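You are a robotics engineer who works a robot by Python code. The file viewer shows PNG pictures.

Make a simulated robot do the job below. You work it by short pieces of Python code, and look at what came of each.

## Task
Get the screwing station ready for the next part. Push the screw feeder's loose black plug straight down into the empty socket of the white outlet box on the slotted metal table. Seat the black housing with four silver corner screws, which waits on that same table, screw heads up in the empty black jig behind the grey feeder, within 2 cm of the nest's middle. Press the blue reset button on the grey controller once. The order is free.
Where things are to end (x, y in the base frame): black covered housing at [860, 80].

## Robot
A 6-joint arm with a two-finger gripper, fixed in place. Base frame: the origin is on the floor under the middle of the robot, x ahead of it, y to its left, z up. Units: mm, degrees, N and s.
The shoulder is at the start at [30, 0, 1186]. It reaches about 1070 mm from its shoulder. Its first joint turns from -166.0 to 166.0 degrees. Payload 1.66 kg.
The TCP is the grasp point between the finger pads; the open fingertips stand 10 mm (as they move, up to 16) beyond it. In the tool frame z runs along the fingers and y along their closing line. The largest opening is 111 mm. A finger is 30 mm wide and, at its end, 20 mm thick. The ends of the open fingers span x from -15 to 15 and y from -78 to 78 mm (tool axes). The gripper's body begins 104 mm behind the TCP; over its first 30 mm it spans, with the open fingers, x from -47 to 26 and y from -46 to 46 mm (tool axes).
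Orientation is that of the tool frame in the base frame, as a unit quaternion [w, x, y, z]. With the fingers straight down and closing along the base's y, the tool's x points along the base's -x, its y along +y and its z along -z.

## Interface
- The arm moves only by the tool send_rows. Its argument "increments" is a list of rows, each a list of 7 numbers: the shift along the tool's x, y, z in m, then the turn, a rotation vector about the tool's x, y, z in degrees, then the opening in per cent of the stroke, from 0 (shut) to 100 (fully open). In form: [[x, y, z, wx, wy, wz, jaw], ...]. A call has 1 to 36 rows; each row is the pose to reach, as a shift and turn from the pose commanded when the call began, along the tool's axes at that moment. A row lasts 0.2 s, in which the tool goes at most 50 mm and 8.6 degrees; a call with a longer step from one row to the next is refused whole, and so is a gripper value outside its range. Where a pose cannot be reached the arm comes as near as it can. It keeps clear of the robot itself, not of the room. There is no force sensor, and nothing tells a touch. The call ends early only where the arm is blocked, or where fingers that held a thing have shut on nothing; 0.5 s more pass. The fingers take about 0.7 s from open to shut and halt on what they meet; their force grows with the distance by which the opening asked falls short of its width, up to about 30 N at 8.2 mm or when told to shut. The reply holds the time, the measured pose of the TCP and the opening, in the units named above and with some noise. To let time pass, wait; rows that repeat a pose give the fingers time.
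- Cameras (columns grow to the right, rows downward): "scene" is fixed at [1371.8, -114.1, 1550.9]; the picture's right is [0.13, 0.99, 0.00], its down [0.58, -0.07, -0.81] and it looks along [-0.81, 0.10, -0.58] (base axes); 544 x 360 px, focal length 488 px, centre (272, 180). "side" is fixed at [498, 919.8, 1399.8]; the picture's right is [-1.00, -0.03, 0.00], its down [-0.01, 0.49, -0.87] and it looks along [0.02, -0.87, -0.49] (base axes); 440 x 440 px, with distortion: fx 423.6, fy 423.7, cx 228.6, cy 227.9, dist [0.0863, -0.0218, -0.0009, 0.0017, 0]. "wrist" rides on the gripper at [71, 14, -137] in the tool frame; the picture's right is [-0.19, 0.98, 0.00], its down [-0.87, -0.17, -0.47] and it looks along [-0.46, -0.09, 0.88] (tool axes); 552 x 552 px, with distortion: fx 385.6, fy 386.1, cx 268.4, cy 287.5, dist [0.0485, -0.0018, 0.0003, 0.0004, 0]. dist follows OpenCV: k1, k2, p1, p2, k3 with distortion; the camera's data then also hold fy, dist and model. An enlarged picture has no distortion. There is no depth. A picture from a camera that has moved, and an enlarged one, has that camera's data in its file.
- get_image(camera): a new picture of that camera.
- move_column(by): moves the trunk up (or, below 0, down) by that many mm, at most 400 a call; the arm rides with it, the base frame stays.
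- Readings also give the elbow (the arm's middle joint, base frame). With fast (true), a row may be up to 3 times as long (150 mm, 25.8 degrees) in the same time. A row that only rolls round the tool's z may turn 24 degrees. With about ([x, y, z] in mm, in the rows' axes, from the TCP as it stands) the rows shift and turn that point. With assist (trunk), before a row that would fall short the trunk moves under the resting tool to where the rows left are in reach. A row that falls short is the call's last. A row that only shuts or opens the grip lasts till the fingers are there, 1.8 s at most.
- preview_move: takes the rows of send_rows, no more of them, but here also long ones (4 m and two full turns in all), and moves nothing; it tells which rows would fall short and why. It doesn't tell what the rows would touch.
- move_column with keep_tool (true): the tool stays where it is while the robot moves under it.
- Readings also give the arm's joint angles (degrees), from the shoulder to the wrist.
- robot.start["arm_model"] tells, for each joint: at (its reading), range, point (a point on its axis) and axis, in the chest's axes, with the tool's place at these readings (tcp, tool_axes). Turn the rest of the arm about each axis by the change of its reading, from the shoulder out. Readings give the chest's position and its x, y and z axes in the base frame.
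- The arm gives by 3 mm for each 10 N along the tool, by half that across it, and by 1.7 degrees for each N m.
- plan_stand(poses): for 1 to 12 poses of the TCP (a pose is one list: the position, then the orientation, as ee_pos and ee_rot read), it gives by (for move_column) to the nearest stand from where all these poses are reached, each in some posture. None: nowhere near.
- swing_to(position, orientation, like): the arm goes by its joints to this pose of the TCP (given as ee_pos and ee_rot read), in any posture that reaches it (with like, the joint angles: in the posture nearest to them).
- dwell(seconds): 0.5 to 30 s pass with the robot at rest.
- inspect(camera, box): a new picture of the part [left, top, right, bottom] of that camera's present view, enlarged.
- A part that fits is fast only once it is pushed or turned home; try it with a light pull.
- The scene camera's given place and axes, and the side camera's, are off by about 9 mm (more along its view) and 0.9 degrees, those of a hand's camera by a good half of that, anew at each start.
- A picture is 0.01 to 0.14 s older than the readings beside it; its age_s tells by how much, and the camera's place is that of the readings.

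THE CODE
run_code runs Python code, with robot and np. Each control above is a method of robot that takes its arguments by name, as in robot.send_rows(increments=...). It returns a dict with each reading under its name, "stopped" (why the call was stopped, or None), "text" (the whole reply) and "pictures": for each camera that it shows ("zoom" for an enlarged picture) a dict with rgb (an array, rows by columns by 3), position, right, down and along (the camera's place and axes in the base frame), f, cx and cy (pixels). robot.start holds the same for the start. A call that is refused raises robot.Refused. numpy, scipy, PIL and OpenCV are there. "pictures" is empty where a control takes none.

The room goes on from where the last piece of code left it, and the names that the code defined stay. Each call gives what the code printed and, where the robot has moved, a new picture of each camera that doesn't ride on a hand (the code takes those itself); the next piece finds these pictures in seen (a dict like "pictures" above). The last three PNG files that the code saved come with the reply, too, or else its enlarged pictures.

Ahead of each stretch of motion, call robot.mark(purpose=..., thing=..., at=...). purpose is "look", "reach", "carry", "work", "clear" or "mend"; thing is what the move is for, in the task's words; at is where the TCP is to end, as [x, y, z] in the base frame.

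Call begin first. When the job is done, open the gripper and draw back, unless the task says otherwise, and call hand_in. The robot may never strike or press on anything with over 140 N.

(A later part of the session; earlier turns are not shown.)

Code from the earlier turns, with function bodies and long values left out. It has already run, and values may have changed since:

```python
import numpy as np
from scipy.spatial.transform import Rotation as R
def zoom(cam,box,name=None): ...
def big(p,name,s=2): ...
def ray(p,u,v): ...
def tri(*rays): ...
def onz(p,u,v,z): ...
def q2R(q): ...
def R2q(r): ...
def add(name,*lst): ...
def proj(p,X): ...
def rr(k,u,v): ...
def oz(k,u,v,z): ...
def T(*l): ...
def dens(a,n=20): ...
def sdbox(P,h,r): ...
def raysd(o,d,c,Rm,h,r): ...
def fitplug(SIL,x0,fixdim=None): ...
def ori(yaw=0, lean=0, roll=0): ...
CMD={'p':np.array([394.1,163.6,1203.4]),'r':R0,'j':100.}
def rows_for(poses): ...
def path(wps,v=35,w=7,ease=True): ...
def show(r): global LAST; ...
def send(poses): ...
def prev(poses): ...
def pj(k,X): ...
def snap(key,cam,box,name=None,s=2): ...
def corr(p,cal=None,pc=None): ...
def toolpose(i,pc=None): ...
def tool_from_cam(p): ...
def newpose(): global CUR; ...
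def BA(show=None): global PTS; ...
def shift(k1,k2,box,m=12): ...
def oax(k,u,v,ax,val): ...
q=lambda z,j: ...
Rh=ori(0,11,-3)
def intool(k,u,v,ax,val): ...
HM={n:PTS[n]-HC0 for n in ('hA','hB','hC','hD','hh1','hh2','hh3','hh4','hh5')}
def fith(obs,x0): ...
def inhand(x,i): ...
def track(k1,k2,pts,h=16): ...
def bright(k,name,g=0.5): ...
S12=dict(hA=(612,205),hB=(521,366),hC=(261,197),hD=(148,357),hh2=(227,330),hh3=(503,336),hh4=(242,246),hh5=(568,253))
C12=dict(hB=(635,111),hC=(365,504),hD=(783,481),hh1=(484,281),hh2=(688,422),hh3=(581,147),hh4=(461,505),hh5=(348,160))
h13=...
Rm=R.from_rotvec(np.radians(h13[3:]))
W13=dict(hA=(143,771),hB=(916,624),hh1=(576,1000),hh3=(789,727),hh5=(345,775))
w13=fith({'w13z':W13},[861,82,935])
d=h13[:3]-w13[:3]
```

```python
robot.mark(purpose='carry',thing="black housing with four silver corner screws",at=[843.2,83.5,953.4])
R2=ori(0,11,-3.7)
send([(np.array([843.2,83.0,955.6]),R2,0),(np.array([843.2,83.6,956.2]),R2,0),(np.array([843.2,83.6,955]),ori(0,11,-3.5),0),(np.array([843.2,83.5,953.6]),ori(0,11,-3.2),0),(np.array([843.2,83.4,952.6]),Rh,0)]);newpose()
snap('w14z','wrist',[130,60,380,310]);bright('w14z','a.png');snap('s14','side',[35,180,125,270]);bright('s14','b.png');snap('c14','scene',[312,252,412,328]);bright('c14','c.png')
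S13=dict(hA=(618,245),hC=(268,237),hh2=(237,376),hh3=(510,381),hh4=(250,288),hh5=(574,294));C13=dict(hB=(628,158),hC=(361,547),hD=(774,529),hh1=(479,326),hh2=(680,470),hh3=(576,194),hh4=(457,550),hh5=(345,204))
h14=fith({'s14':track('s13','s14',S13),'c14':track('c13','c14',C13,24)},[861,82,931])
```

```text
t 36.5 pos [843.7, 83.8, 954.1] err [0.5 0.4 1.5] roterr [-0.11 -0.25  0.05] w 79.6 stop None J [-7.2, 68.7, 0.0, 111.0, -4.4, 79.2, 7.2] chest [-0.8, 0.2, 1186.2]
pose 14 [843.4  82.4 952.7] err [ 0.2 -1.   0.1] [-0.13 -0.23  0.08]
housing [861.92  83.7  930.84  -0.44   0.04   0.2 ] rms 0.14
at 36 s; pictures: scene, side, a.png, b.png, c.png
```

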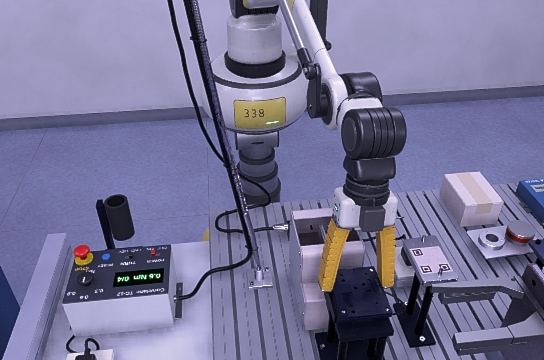

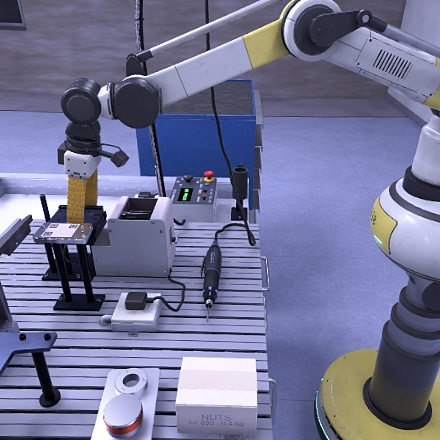

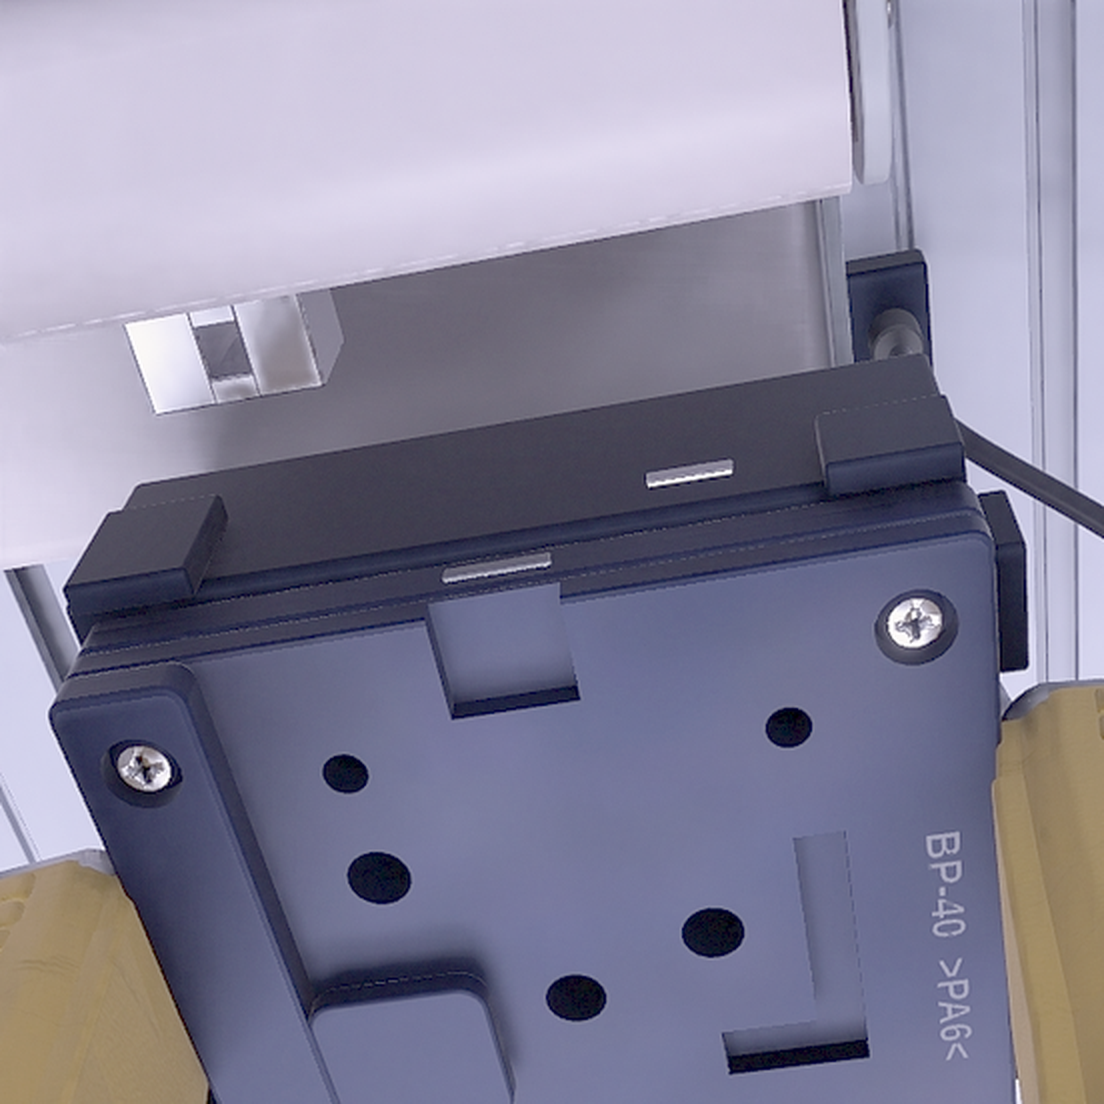

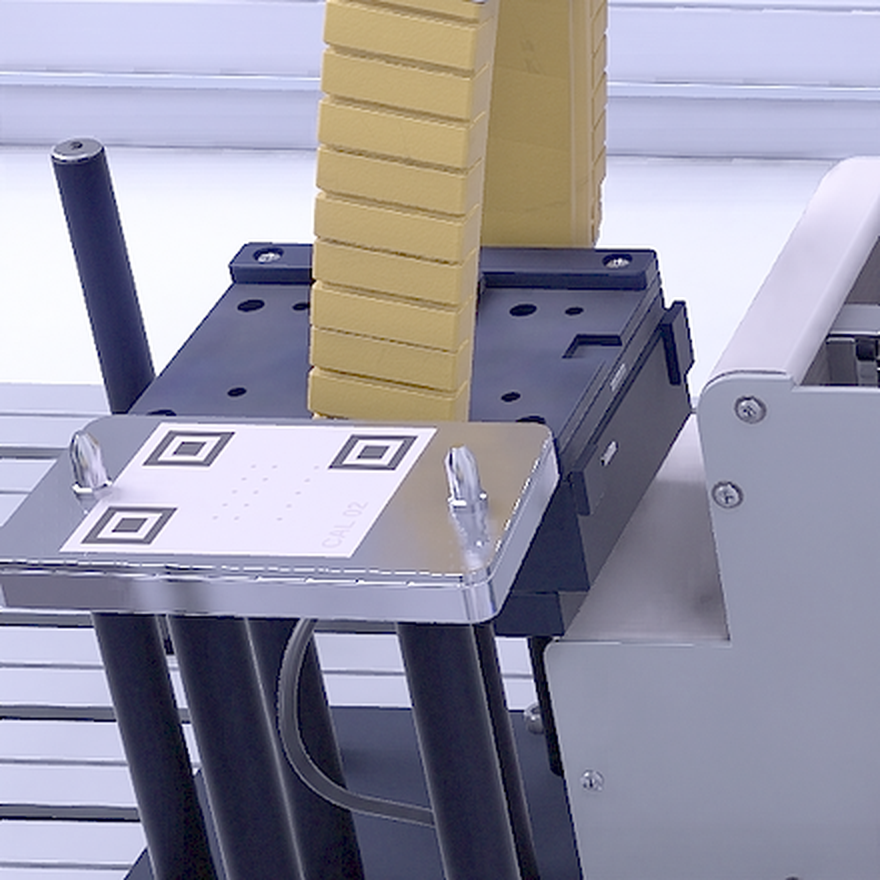

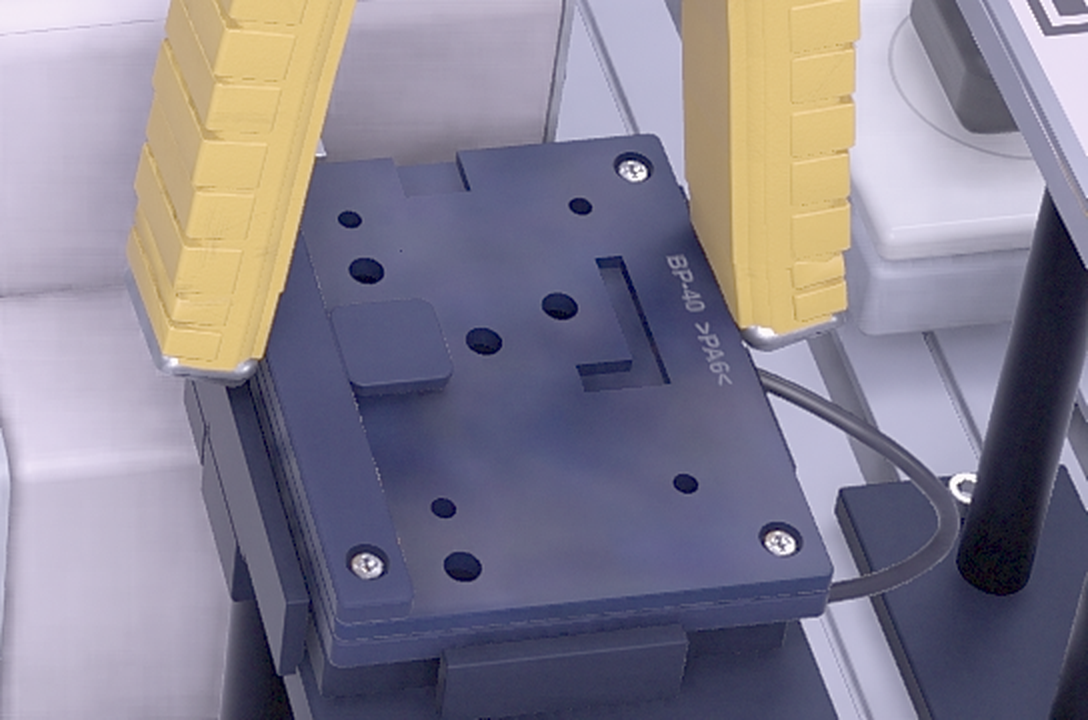

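```python
robot.mark(purpose='clear',thing="black housing with four silver corner screws",at=[832,84,1000])
send([(CMD['p'].copy(),Rh,86),(np.array([842.5,83.5,959]),Rh,86),(np.array([840,84,976]),Rh,86),(np.array([832,84,1000]),Rh,86)]);newpose()
snap('w15','wrist',[0,0,552,552]);bright('w15','a.png',.7);snap('s15','side',[35,180,125,270]);snap('c15','scene',[312,252,412,328]);bright('c15','c.png')
h15=fith({'s15':track('s13','s15',S13),'c15':track('c13','c15',C13,24)},[861,82,931])
Rb=ori(-90,0,7);print(Rb.apply([0,0,1]))
for n in('reset','estop','turn','knob','d1'): print(n,PTS[n].round(1))
CAB=np.array([min(((T(('c_pole',*c),('s_pole',*s))) for s in dens(np.array([(411,0),(414,100),(417,200),(428,310),(447,410),(465,500),(492,560),(505,640),(535,710),(555,780),(568,828)],float),8)),key=lambda t:t[1][0])[0] for c in [(375,0),(392,80),(412,170),(438,260),(465,335),(505,385),(560,425),(600,450),(616,478)]])
CAB=dens(np.vstack([CAB[0]+[0,0,300],CAB]),10)
PB=path([([740,82,1040],ori(-5,8,-2),75),([530,55,1062],ori(-25,2,0),35),([440,-55,1062],ori(-45,0,1),10),([410,-190,1055],ori(-62,0,3),0),([470,-325,1015],ori(-80,0,5),0),([590,-370,935],Rb,0),([612,-372,872],Rb,0)],v=40)
dm=[]
for p,r_,j in PB:
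    pts=[(p+r_.apply(v),rad) for v,rad in [([0,0,0],30+j*.5),([0,0,-60],60),([0,0,-120],66),([0,0,-180],60),([0,0,-250],70),([80,14,-140],35)]]
    w=p+r_.apply([0,0,-250]);u=np.r_[w[:2]-[30,0],0];u/=np.linalg.norm(u);pts+=[(w-100*u,100),(w-200*u+[0,0,80],80)]
    dm.append(min(np.linalg.norm(CAB-c,axis=1).min()-rad for c,rad in pts))
print(np.round(dm));prev(PB)
```

```text
t 38.0 pos [832.4, 85.1, 1001.1] err [0.4 1.1 1.1] roterr [-0.01 -0.25  0.18] w 95.9 stop None J [-7.4, 62.7, 0.0, 109.0, -4.4, 79.2, 7.4] chest [-0.5, 0.9, 1186.2]
pose 15 [ 833.2   85.1 1000.2] err [1.2 1.1 0.2] [ 0.   -0.32  0.19]
housing [862.04  83.41 930.49  -0.08  -0.04   0.24] rms 0.13
[ 0.12186934  0.         -0.99254615]
reset [ 605.2 -373.   823.3]
estop [ 601.4 -418.8  844.4]
turn [ 607.1 -321.4  826. ]
knob [ 671.5 -401.2  835.4]
d1 [ 688.  -349.9  817.2]
[169. 166. 159. 154. 151. 152. 155. 142. 134. 124. 110.  98.  90.  86.  87.  94. 104. 113. 120. 108.  99.  91.  88.  78.  74.  73.  73.]
27 every row is in reach
at 38 s; pictures: scene, side, a.png, c.png
```

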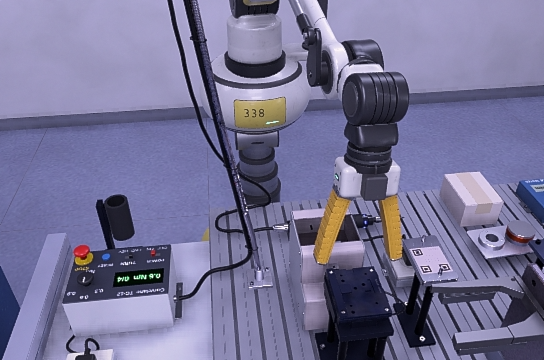

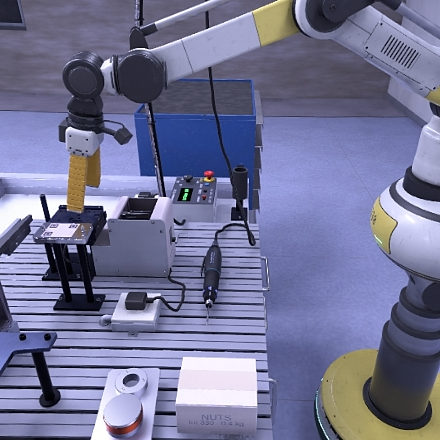

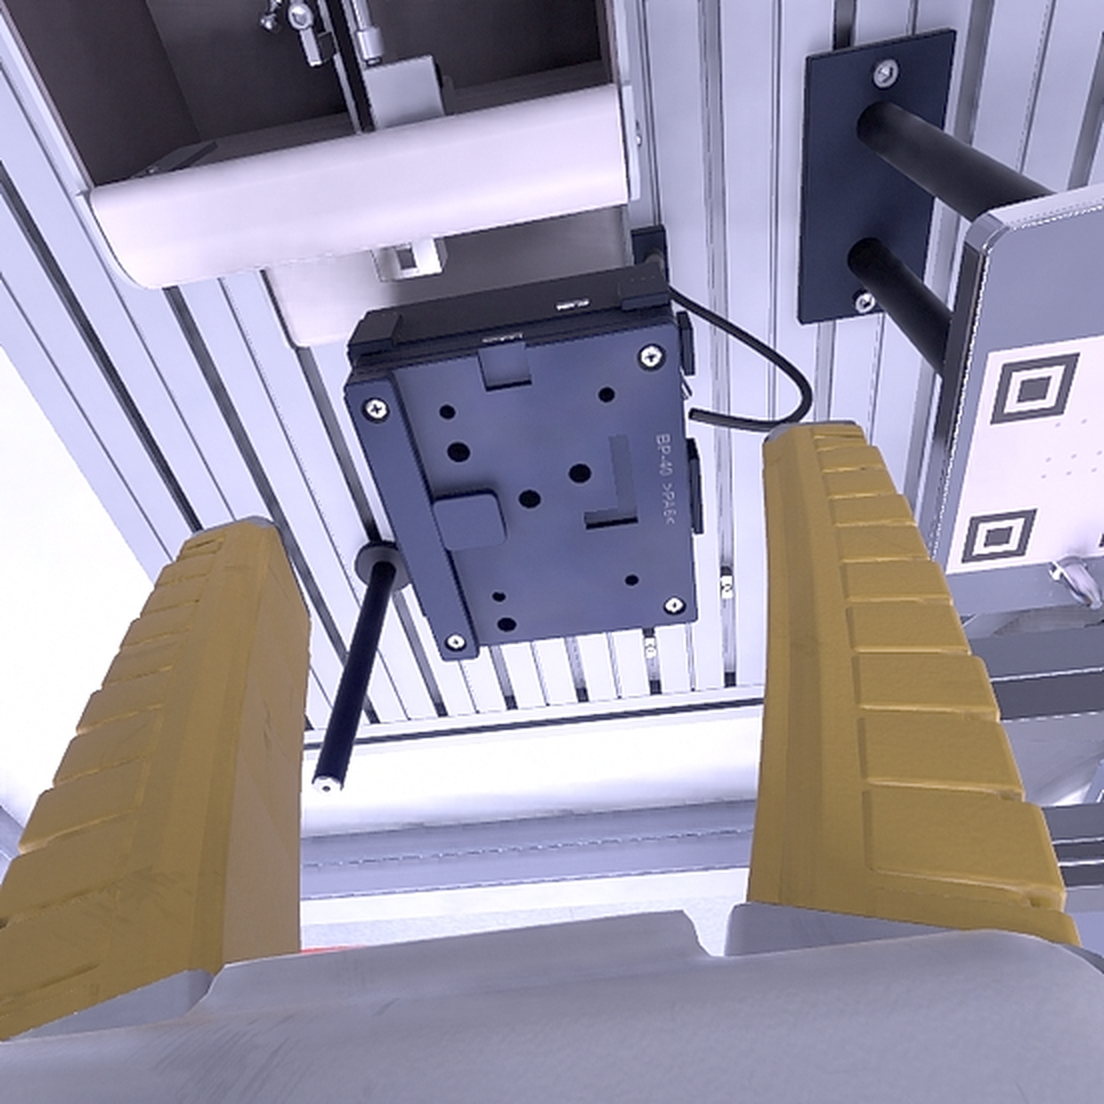

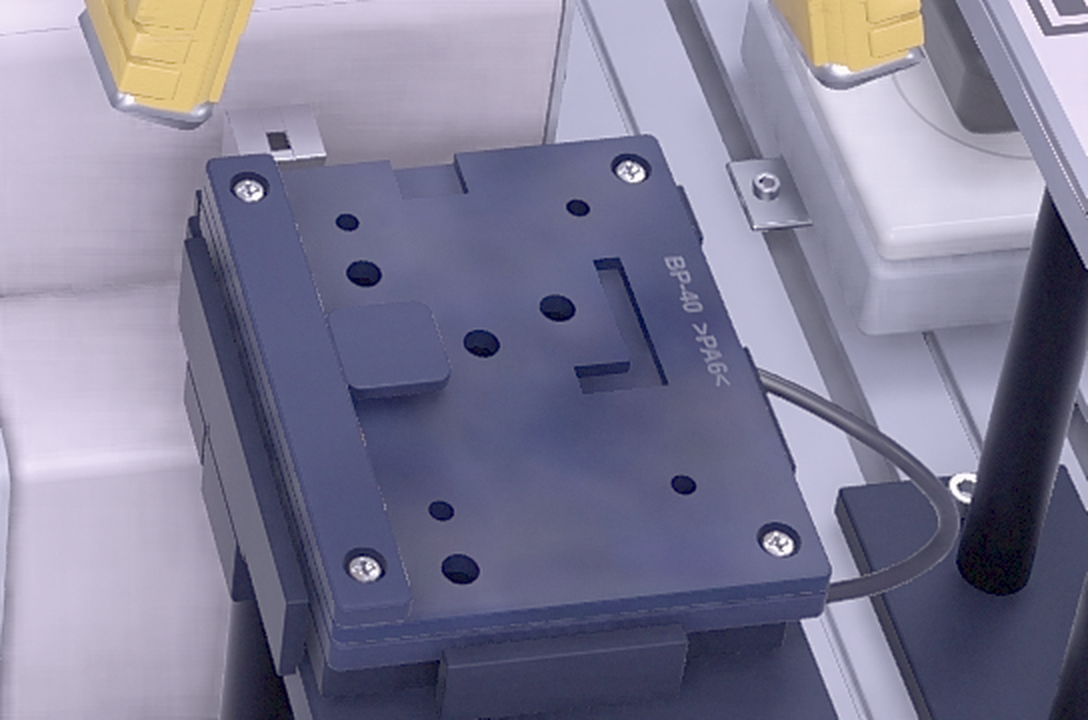

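```python
snap('c15b','scene',[60,230,180,310])
robot.mark(purpose='reach',thing="blue reset button on the grey controller",at=[612,-372,841])
send(PB);newpose()
snap('w16','wrist',[0,0,552,552],'a.png');snap('s16','side',[175,150,235,210],'b.png');snap('c16','scene',[60,215,165,285],'c.png')
```

```text
t 43.8 pos [612.9, -373.8, 871.6] err [ 0.9 -1.8 -0.4] roterr [0.16 0.02 0.09] w 0.0 stop None J [34.2, 61.0, 0.0, 136.0, 4.1, 84.3, 55.5] chest [-0.7, 0.9, 1186.2]
pose 16 [ 613.8 -373.7  870.6] err [ 1.8 -1.7 -1.4] [ 0.14 -0.15  0.17]
at 44 s; pictures: scene, side, a.png, b.png, c.png
```

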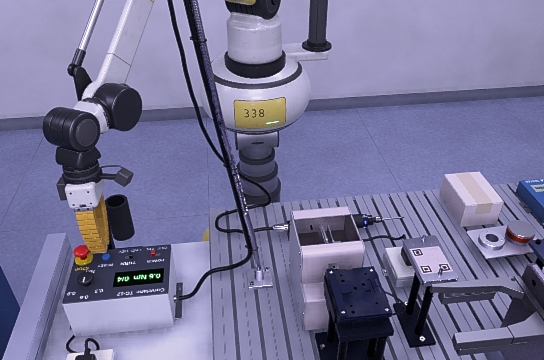

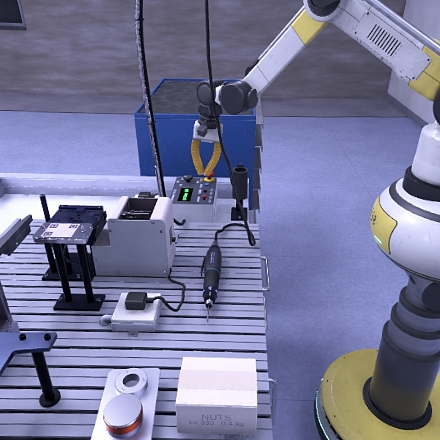

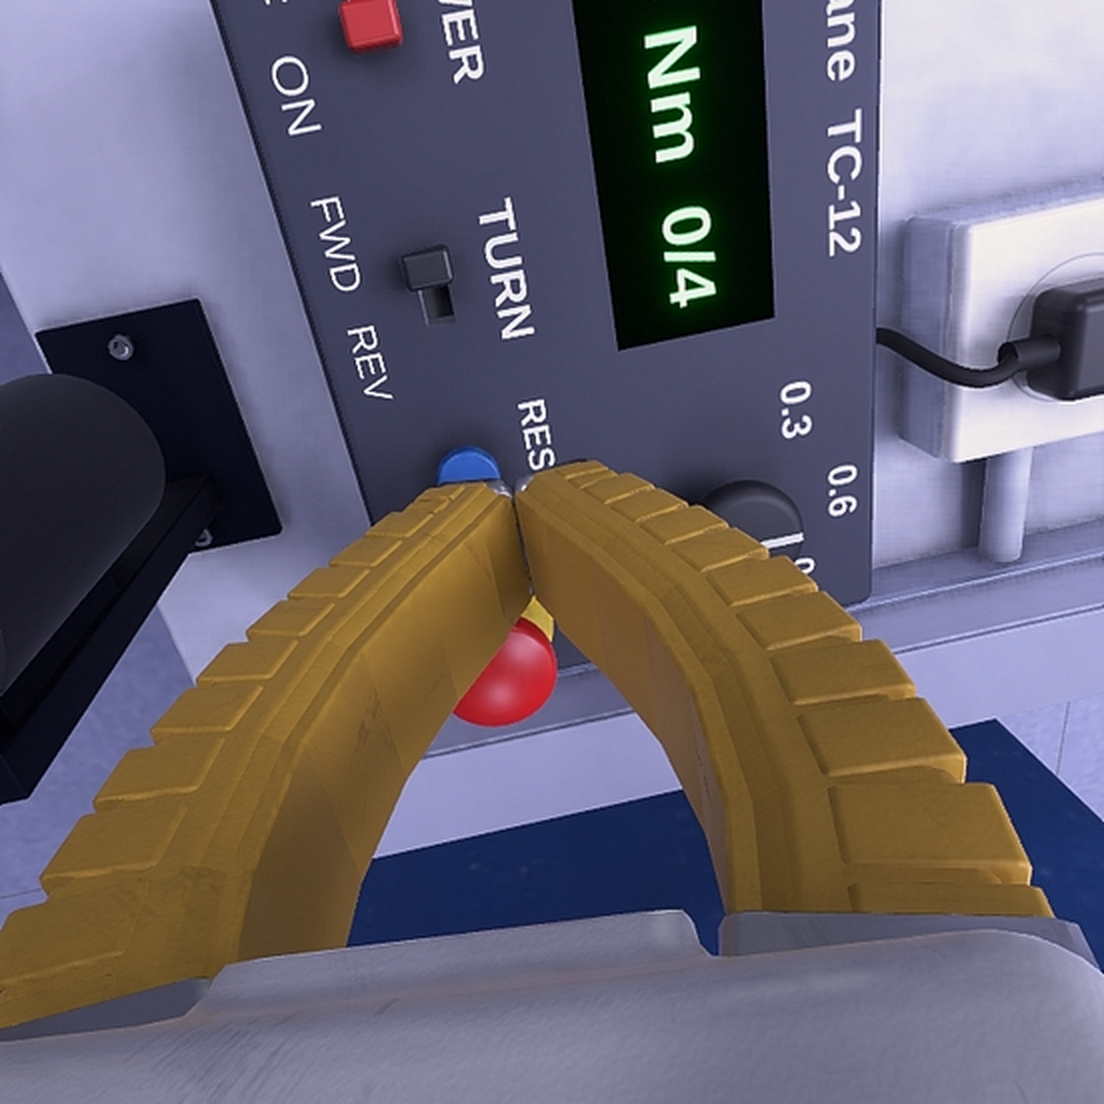

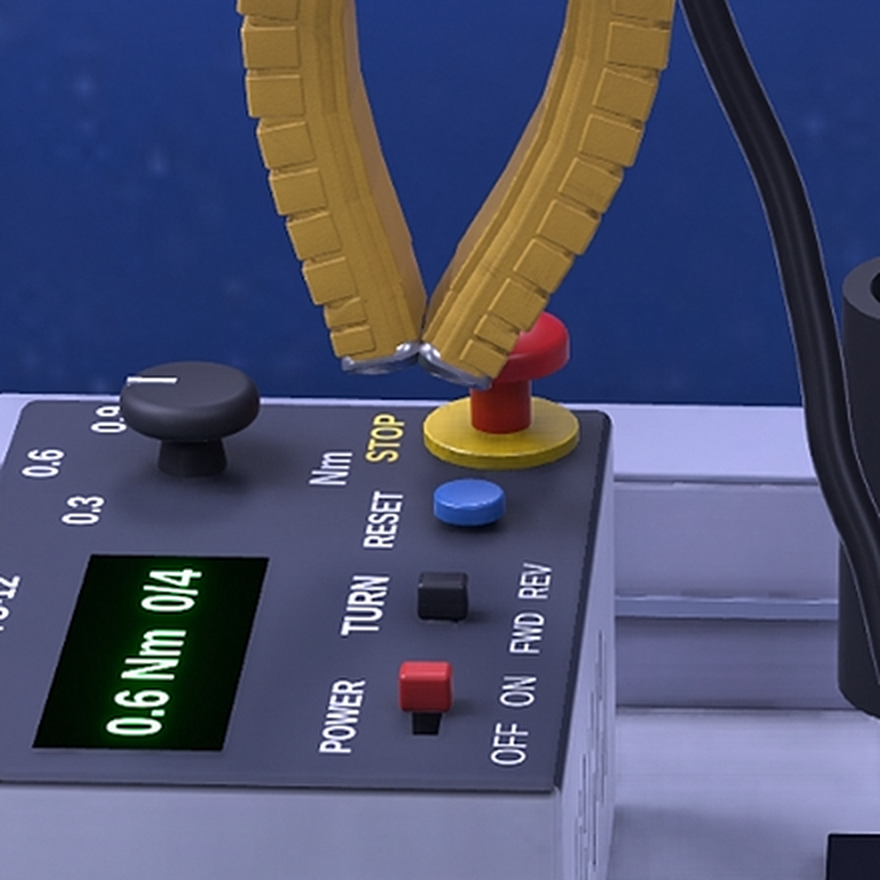

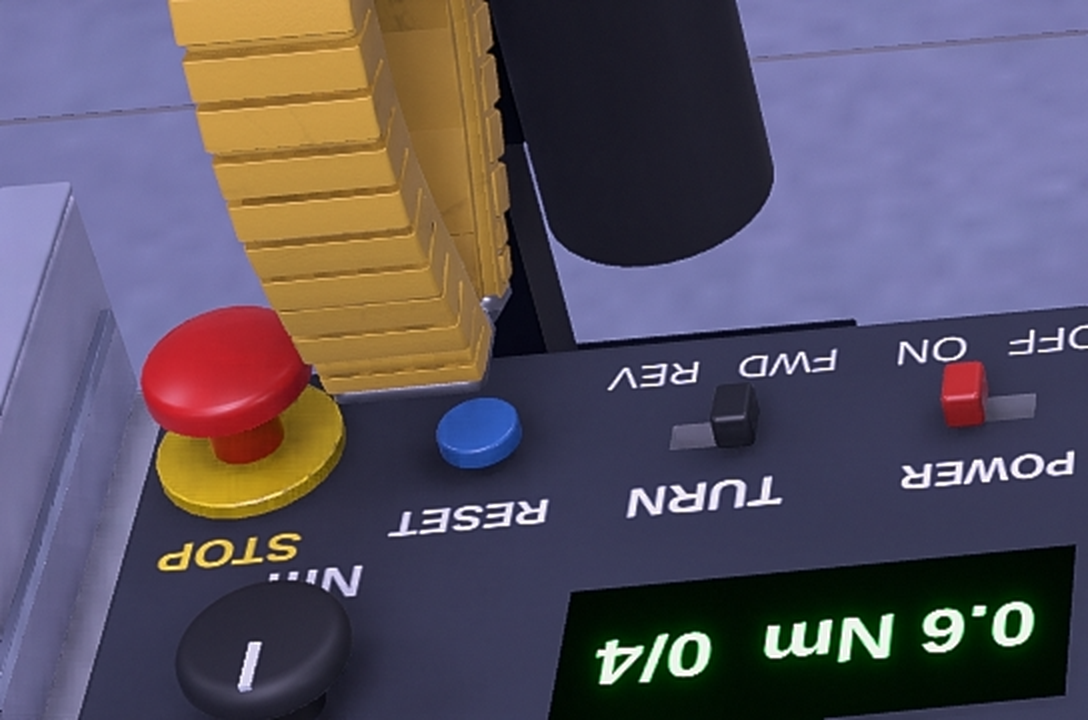

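```python
add('d1',('w16',775,317));add('d2',('w16',618,351));add('turn',('w16',426,271));add('pw',('w16',370,24),('s16',426,672),('c16',965,374))
BA(['reset','estop','d1','turn'])
tp,tr=toolpose(16);print(tp)
yf=tp[1]+12
print('low tip',oax('s16',478,387,1,yf),'seam',oax('s16',420,350,1,yf),'other tip',oax('s16',355,374,1,yf), 'other tip by scene',T(('s16',343,364),('c16',480,388)))
print('button',oax('s16',433,497,1,PTS['reset'][1]),oax('s16',505,497,1,PTS['reset'][1]))
print('estop edge',oax('c16',310,372,0,PTS['estop'][0]),'finger edges',oax('c16',330,396,0,632),oax('c16',482,386,0,632))
```

```text
res estop s_b [-0.4  0.7]
  res pw c16 [-0.1  0.9]
scene [-2.53  0.9   1.49 -0.56 -0.38  0.06] [1.89 2.13 1.53 0.1  0.1  0.08]
side [ 0.42  3.13  7.87 -0.16  0.02 -0.28] [1.1  1.47 1.63 0.08 0.07 0.08]
wrist [ 2.31  1.8  -2.85  0.08  0.2  -0.43] [0.49 0.71 1.04 0.1  0.1  0.11]
{0: [0.26, 0.06, -0.19, -0.01, 0.04, 0.06], 1: [0.21, -0.59, -0.71, 0.01, -0.0, -0.02], 2: [0.14, -0.07, 0.03, -0.0, -0.0, -0.0], 3: [-0.43, -0.65, 0.18, -0.0, 0.01, -0.05], 4: [0.02, 1.75, -0.13, 0.01, 0.0, 0.02], 5: [0.05, -0.77, 0.25, -0.02, -0.02, 0.02], 9: [-0.11, 0.93, 0.27, 0.02, -0.03, 0.02], 16: [-0.14, -0.04, 0.28, 0.0, 0.0, -0.02]}
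d1 [ 688.6 -349.3  816.6] [0.8 0.8 1.4]
estop [ 601.8 -418.4  843.5] [1.  1.  1.6]
reset [ 605.7 -372.6  822.5] [0.9 0.9 1.5]
turn [ 607.1 -321.2  825. ] [0.8 0.8 1.5]
[ 613.65489844 -373.70289152  870.8381448 ]
low tip [ 602.1 -361.7  853.1] seam [ 614.8 -361.7  861.7] other tip [ 629.4 -361.7  855.7] other tip by scene (array([ 632.1, -361.5,  857.9]), [0.3, 0.3])
button [ 613.8 -372.6  821.5] [ 597.5 -372.6  821.8]
estop edge [ 601.8 -403.2  837.6] finger edges [ 632.  -389.6  858.9] [ 632.  -361.1  857.9]
at 44 s; pictures: none, as the robot has not moved
```

```python
robot.mark(purpose='work',thing="blue reset button on the grey controller",at=[615,-370,835])
send([(np.array(p,float),Rb,0) for p in [(613.5,-371,864),(615,-370,853),(615,-370,845),(615,-370,840),(615,-370,836),(615,-370,833)]]);newpose()
snap('s17','side',[192,172,222,202],'b.png');snap('c17','scene',[80,235,140,275],'c.png');snap('w17','wrist',[160,170,340,350],'a.png')
```

```text
t 45.3 pos [613.8, -370.8, 836.2] err [-1.2 -0.8  3.2] roterr [0.08 0.11 0.09] w 0.0 stop None J [33.8, 65.2, 0.0, 138.7, 4.0, 84.3, 55.9] chest [-0.5, -0.6, 1187.0]
pose 17 [ 616.  -369.9  835.3] err [1.  0.1 2.3] [ 0.03 -0.    0.09]
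at 45 s; pictures: scene, side, b.png, c.png, a.png
```

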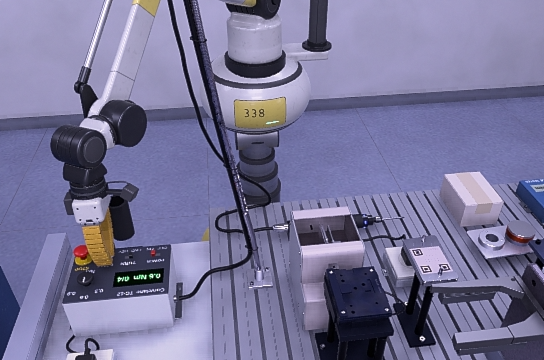

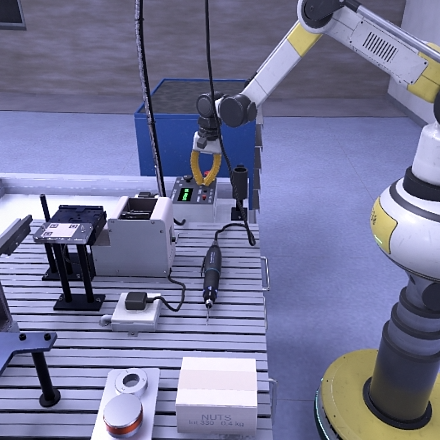

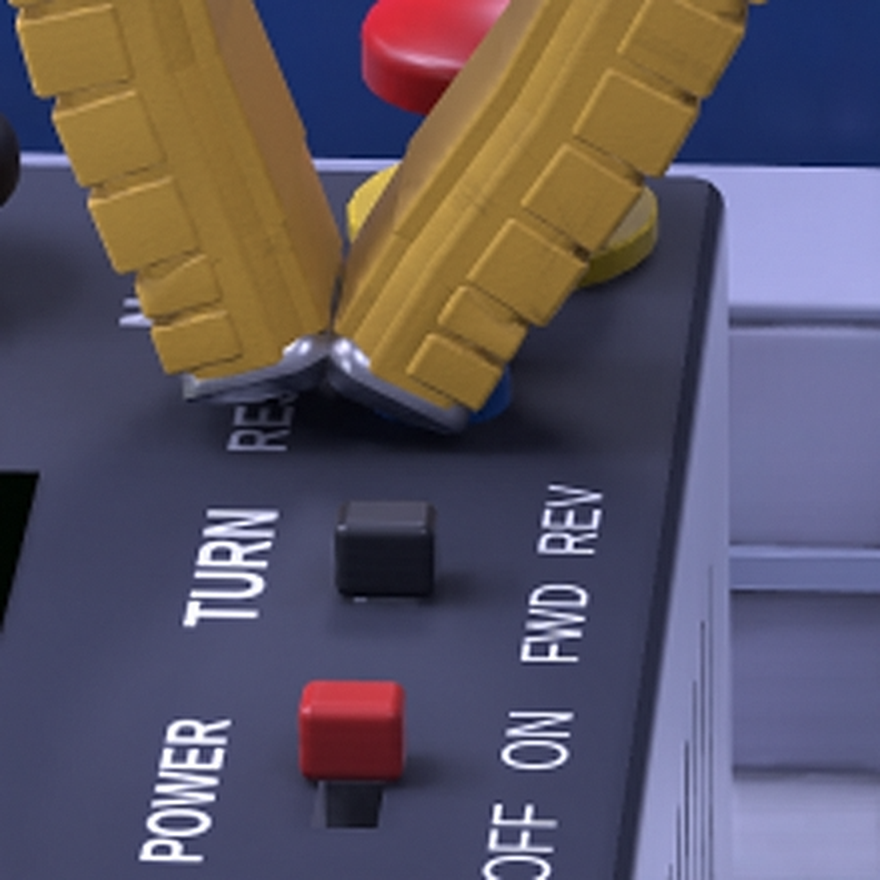

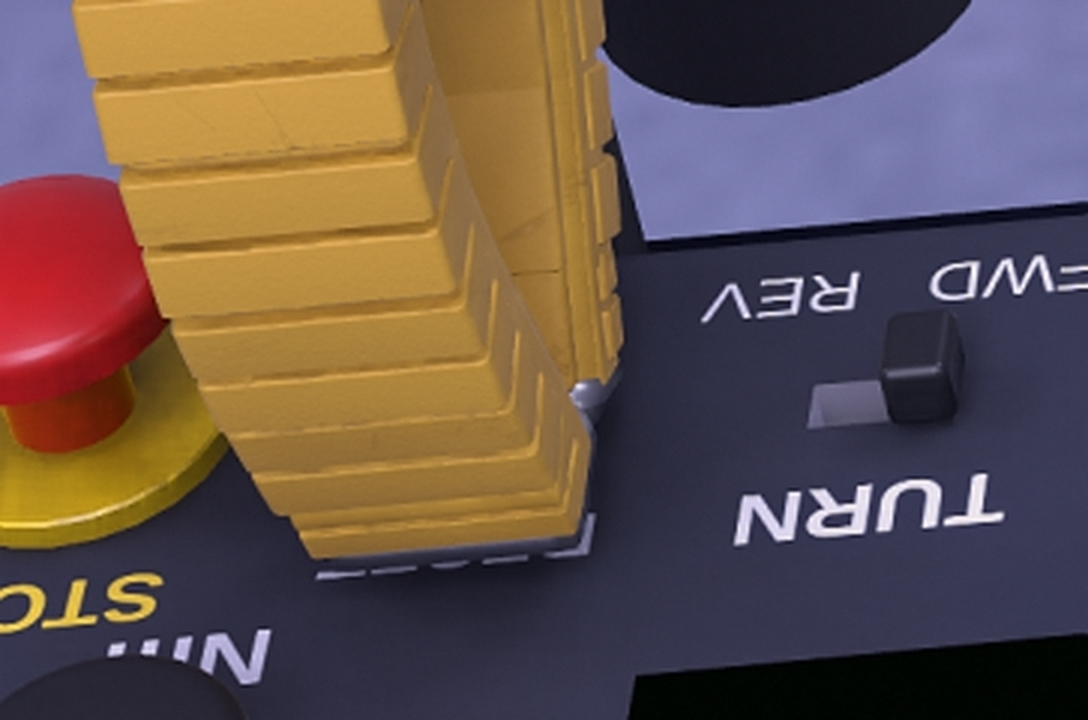

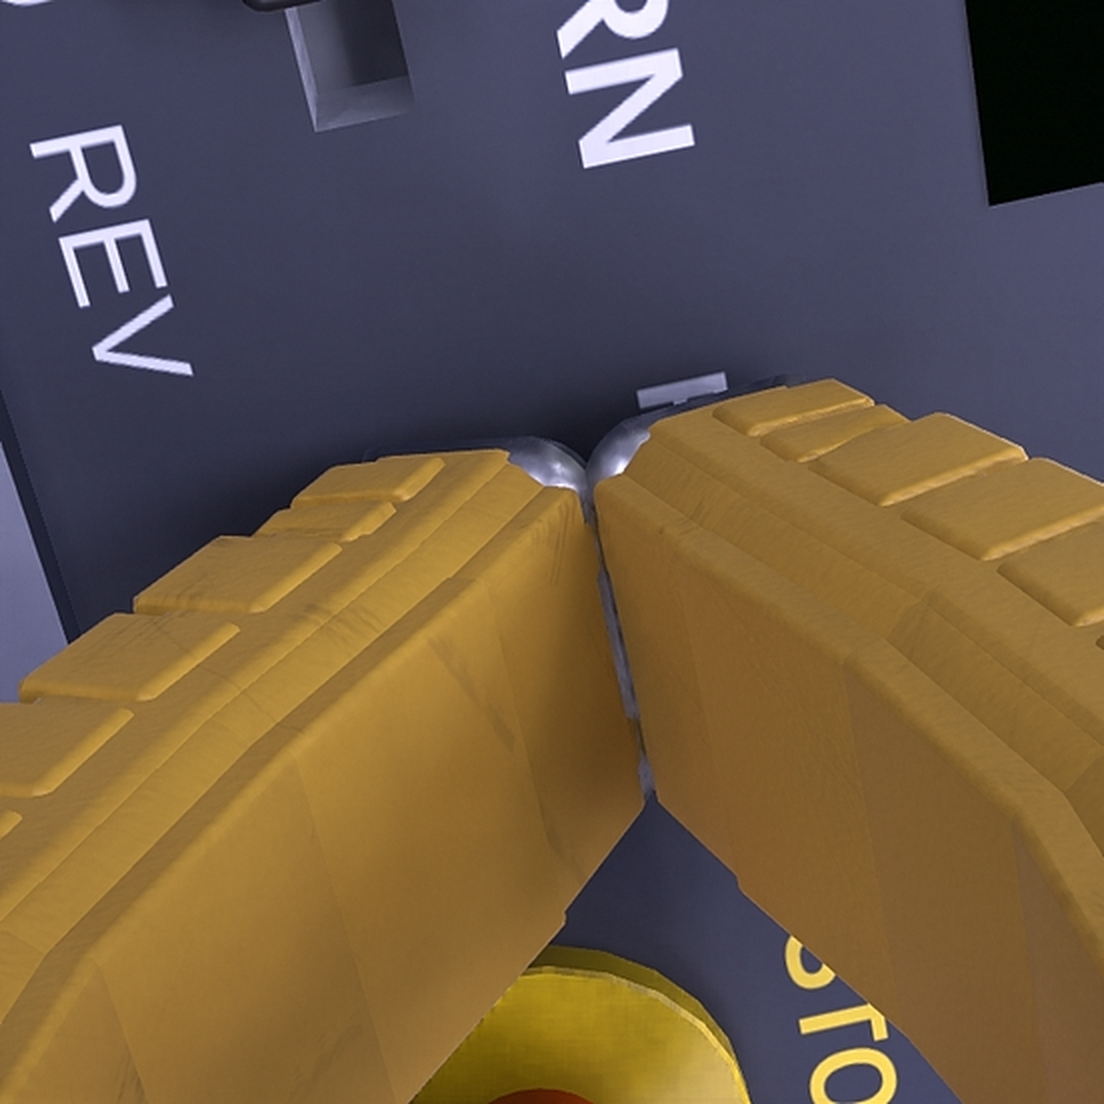

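```python
print('tip',oax('s17',450,433,1,-358.2),'button top edge',oax('s17',510,385,1,-372.6),pj('s17',[597.5,-372.6,821.8]),pj('s17',[597.5,-372.6,816.6]))
robot.mark(purpose='work',thing="blue reset button on the grey controller",at=[615,-370,835])
send([(np.array([615,-370,830.8]),Rb,0)]);newpose()
snap('s18','side',[192,172,222,202]);bright('s18','b.png',.6);bright('s17','a.png',.6)
print(shift('s17','s18',(400,380,480,445)),shift('s17','s18',(480,370,530,430)))
```

```text
tip [ 603.5 -358.2  818.3] button top edge [ 597.7 -372.6  817.8] [511.6 352.6] [512.4 394.9]
t 45.8 pos [615.5, -370.2, 835.1] err [ 0.5 -0.2  4.3] roterr [-0.    0.19  0.08] w 0.0 stop None J [33.7, 65.3, 0.0, 138.7, 3.9, 84.4, 56.0] chest [-0.7, -0.4, 1187.0]
pose 18 [ 615.1 -370.1  834.2] err [ 0.1 -0.1  3.4] [0.09 0.09 0.02]
(array([-0.5,  0.5]), 0.996) (array([0., 1.]), 0.998)
at 46 s; pictures: scene, side, b.png, a.png
```

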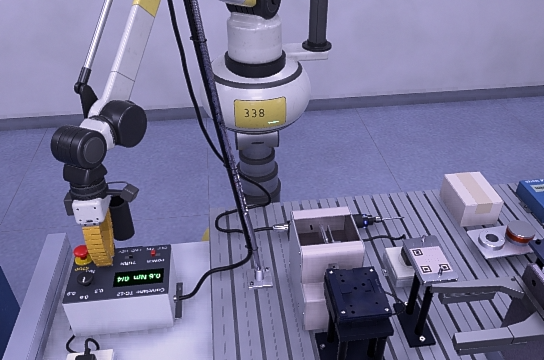

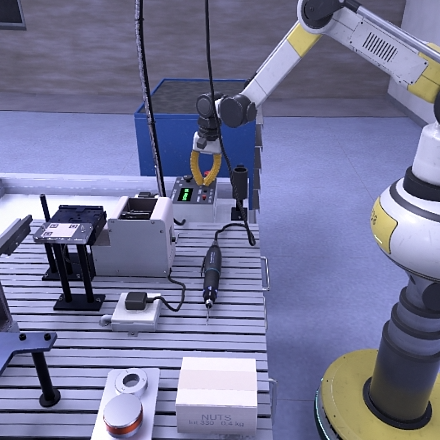

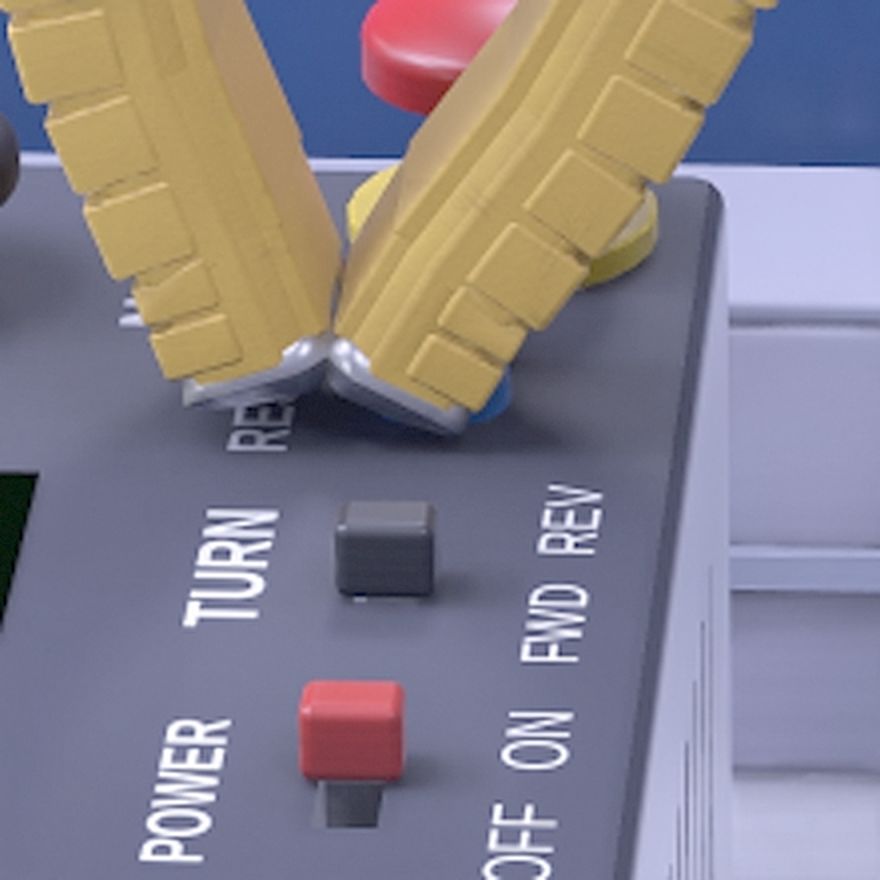

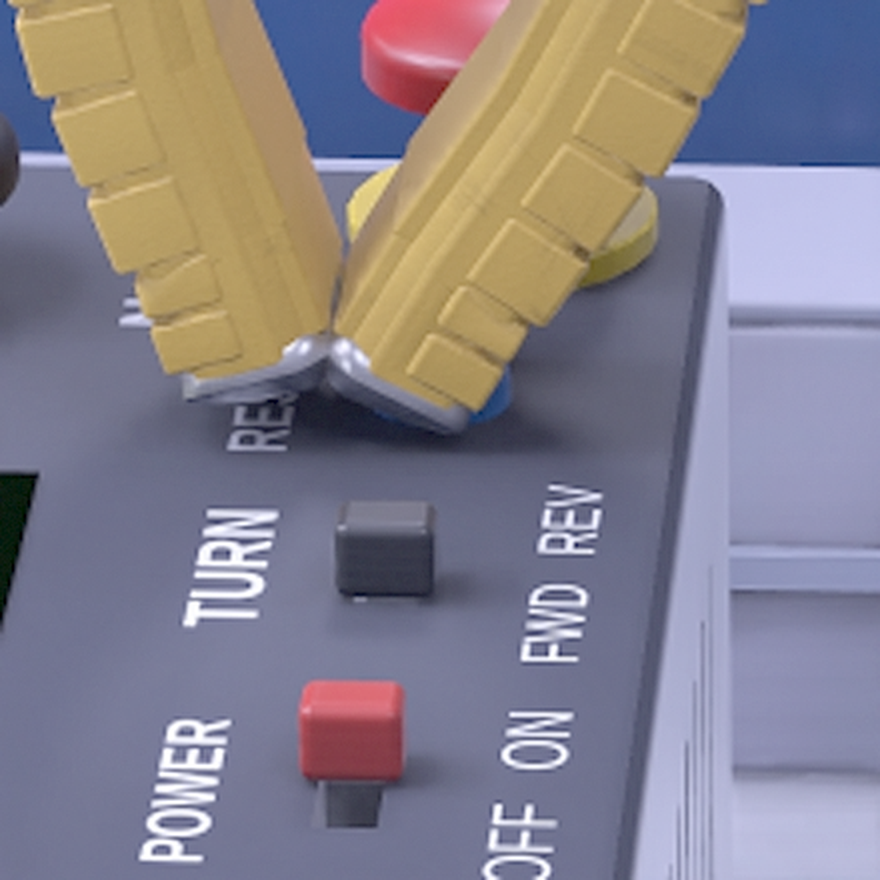

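```python
robot.mark(purpose='clear',thing="blue reset button on the grey controller",at=[570,-365,1020])
P=path([([615,-370,875],Rb,0),([605,-369,930],Rb,20),([570,-365,1020],ori(-90,0,3),100)],v=32)
prev(P);send(P);newpose()
snap('c19b','scene',[60,230,180,310],'a.png');snap('s19p','side',[108,268,168,328],'b.png');snap('c19','scene',[312,252,412,328]);bright('c19','c.png',.7);snap('s19','side',[35,180,125,270])
print('plug',shift('s7','s19p',(610,415,690,525)))
fith({'s19':track('s13','s19',S13),'c19':track('c13','c19',C13,24)},[861,82,931])
for n,b in dict(estop=(120,130,280,250),reset=(375,205,465,280),turn=(610,195,670,260),power=(815,175,870,245),knob=(180,410,270,490)).items(): print(n,shift('c_b','c19b',b))
snap('s19h','side',[165,335,270,440]);print('carton',shift('s_h','s19h',(80,570,700,830)))
```

```text
9 every row is in reach
t 48.1 pos [571.1, -366.5, 1021.6] err [ 1.1 -1.5  1.6] roterr [0.08 0.   0.08] w 110.7 stop None J [34.7, 42.7, 0.0, 123.4, 1.7, 87.5, 55.1] chest [0.7, -0.0, 1185.5]
pose 19 [ 571.4 -366.8 1021.3] err [ 1.4 -1.8  1.3] [-0.04 -0.01  0.1 ]
plug (array([0., 0.]), 0.986)
housing [862.16  83.42 930.16   0.    -0.05   0.26] rms 0.13
estop (array([0., 0.]), 0.99)
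reset (array([0., 0.]), 0.999)
turn (array([0., 0.]), 0.982)
power (array([0., 0.]), 0.997)
knob (array([0., 0.]), 1.0)
carton (array([0., 0.]), 0.993)
at 48 s; pictures: scene, side, a.png, b.png, c.png
```

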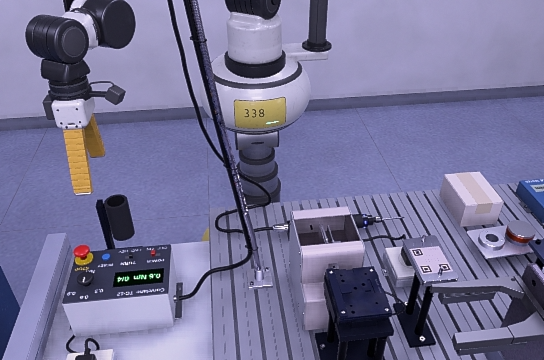

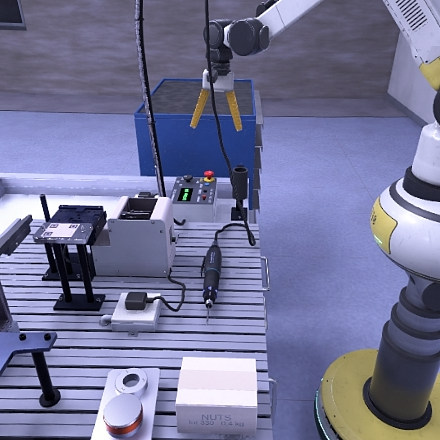

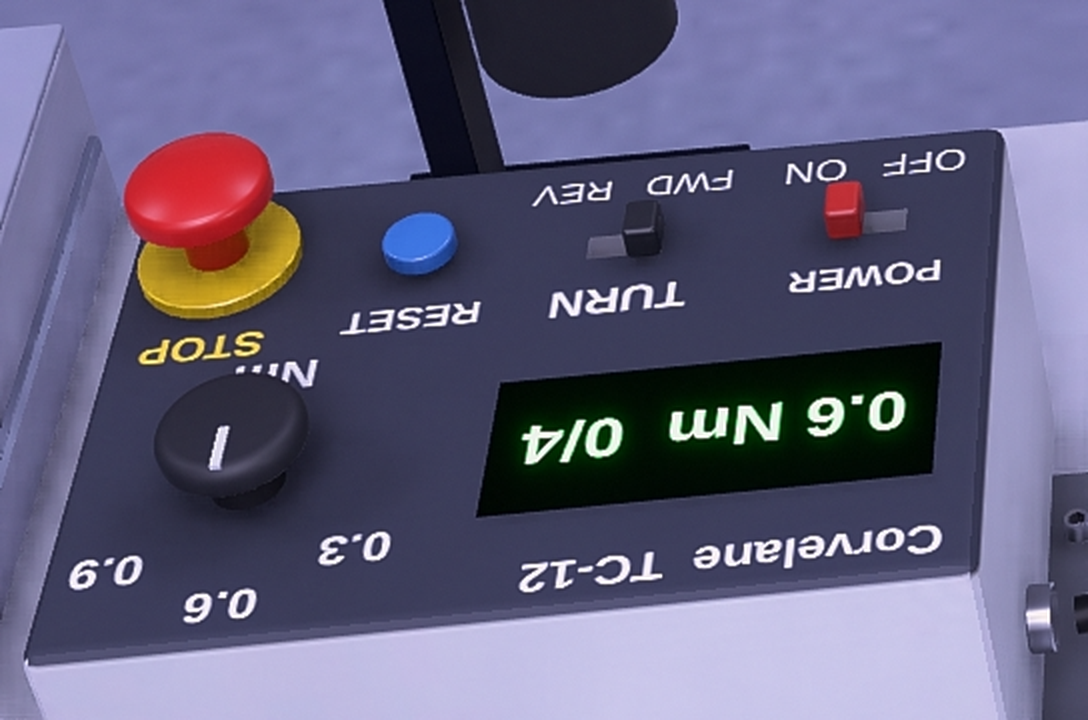

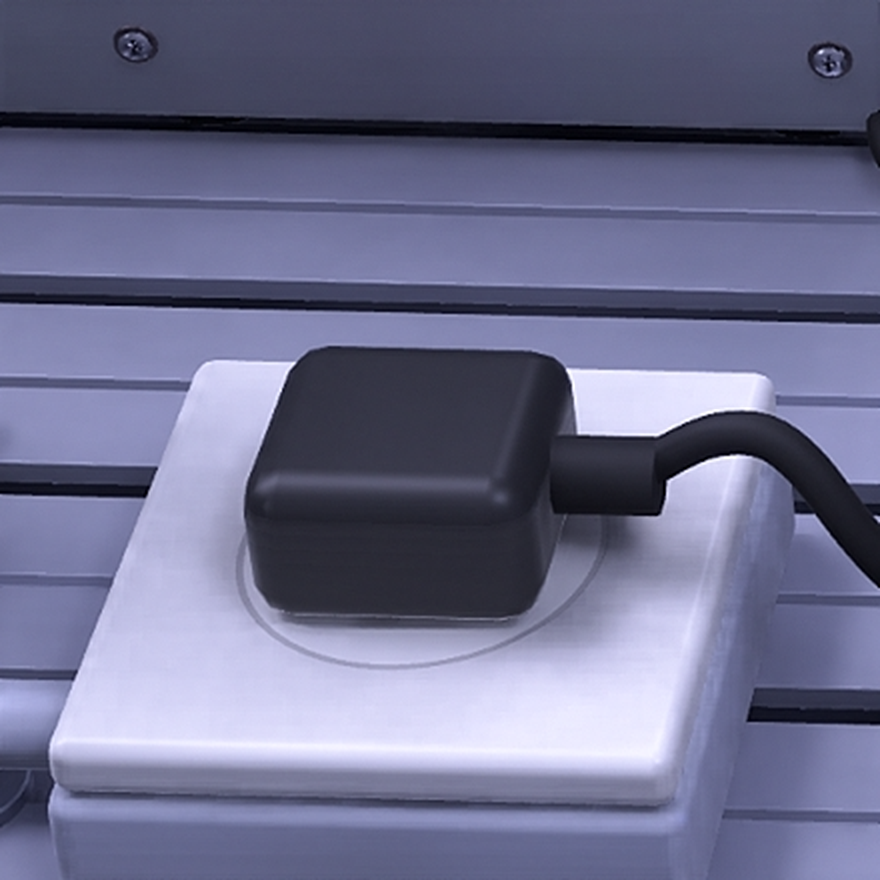

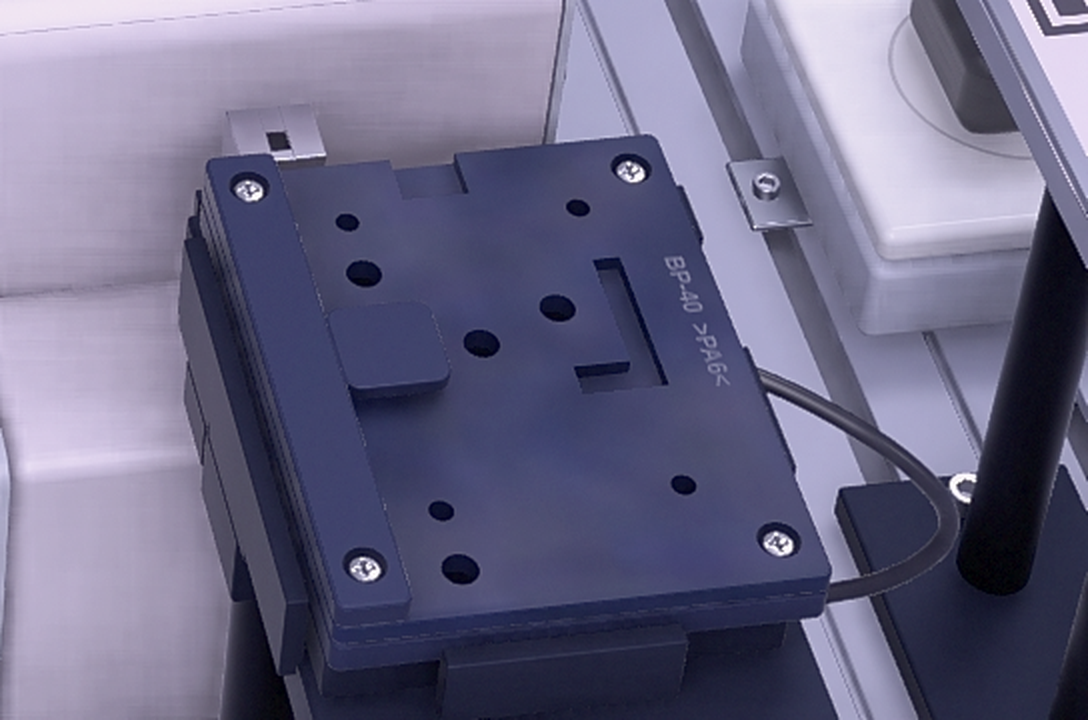

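Request:
hand_in()

```text
Handed in.
```

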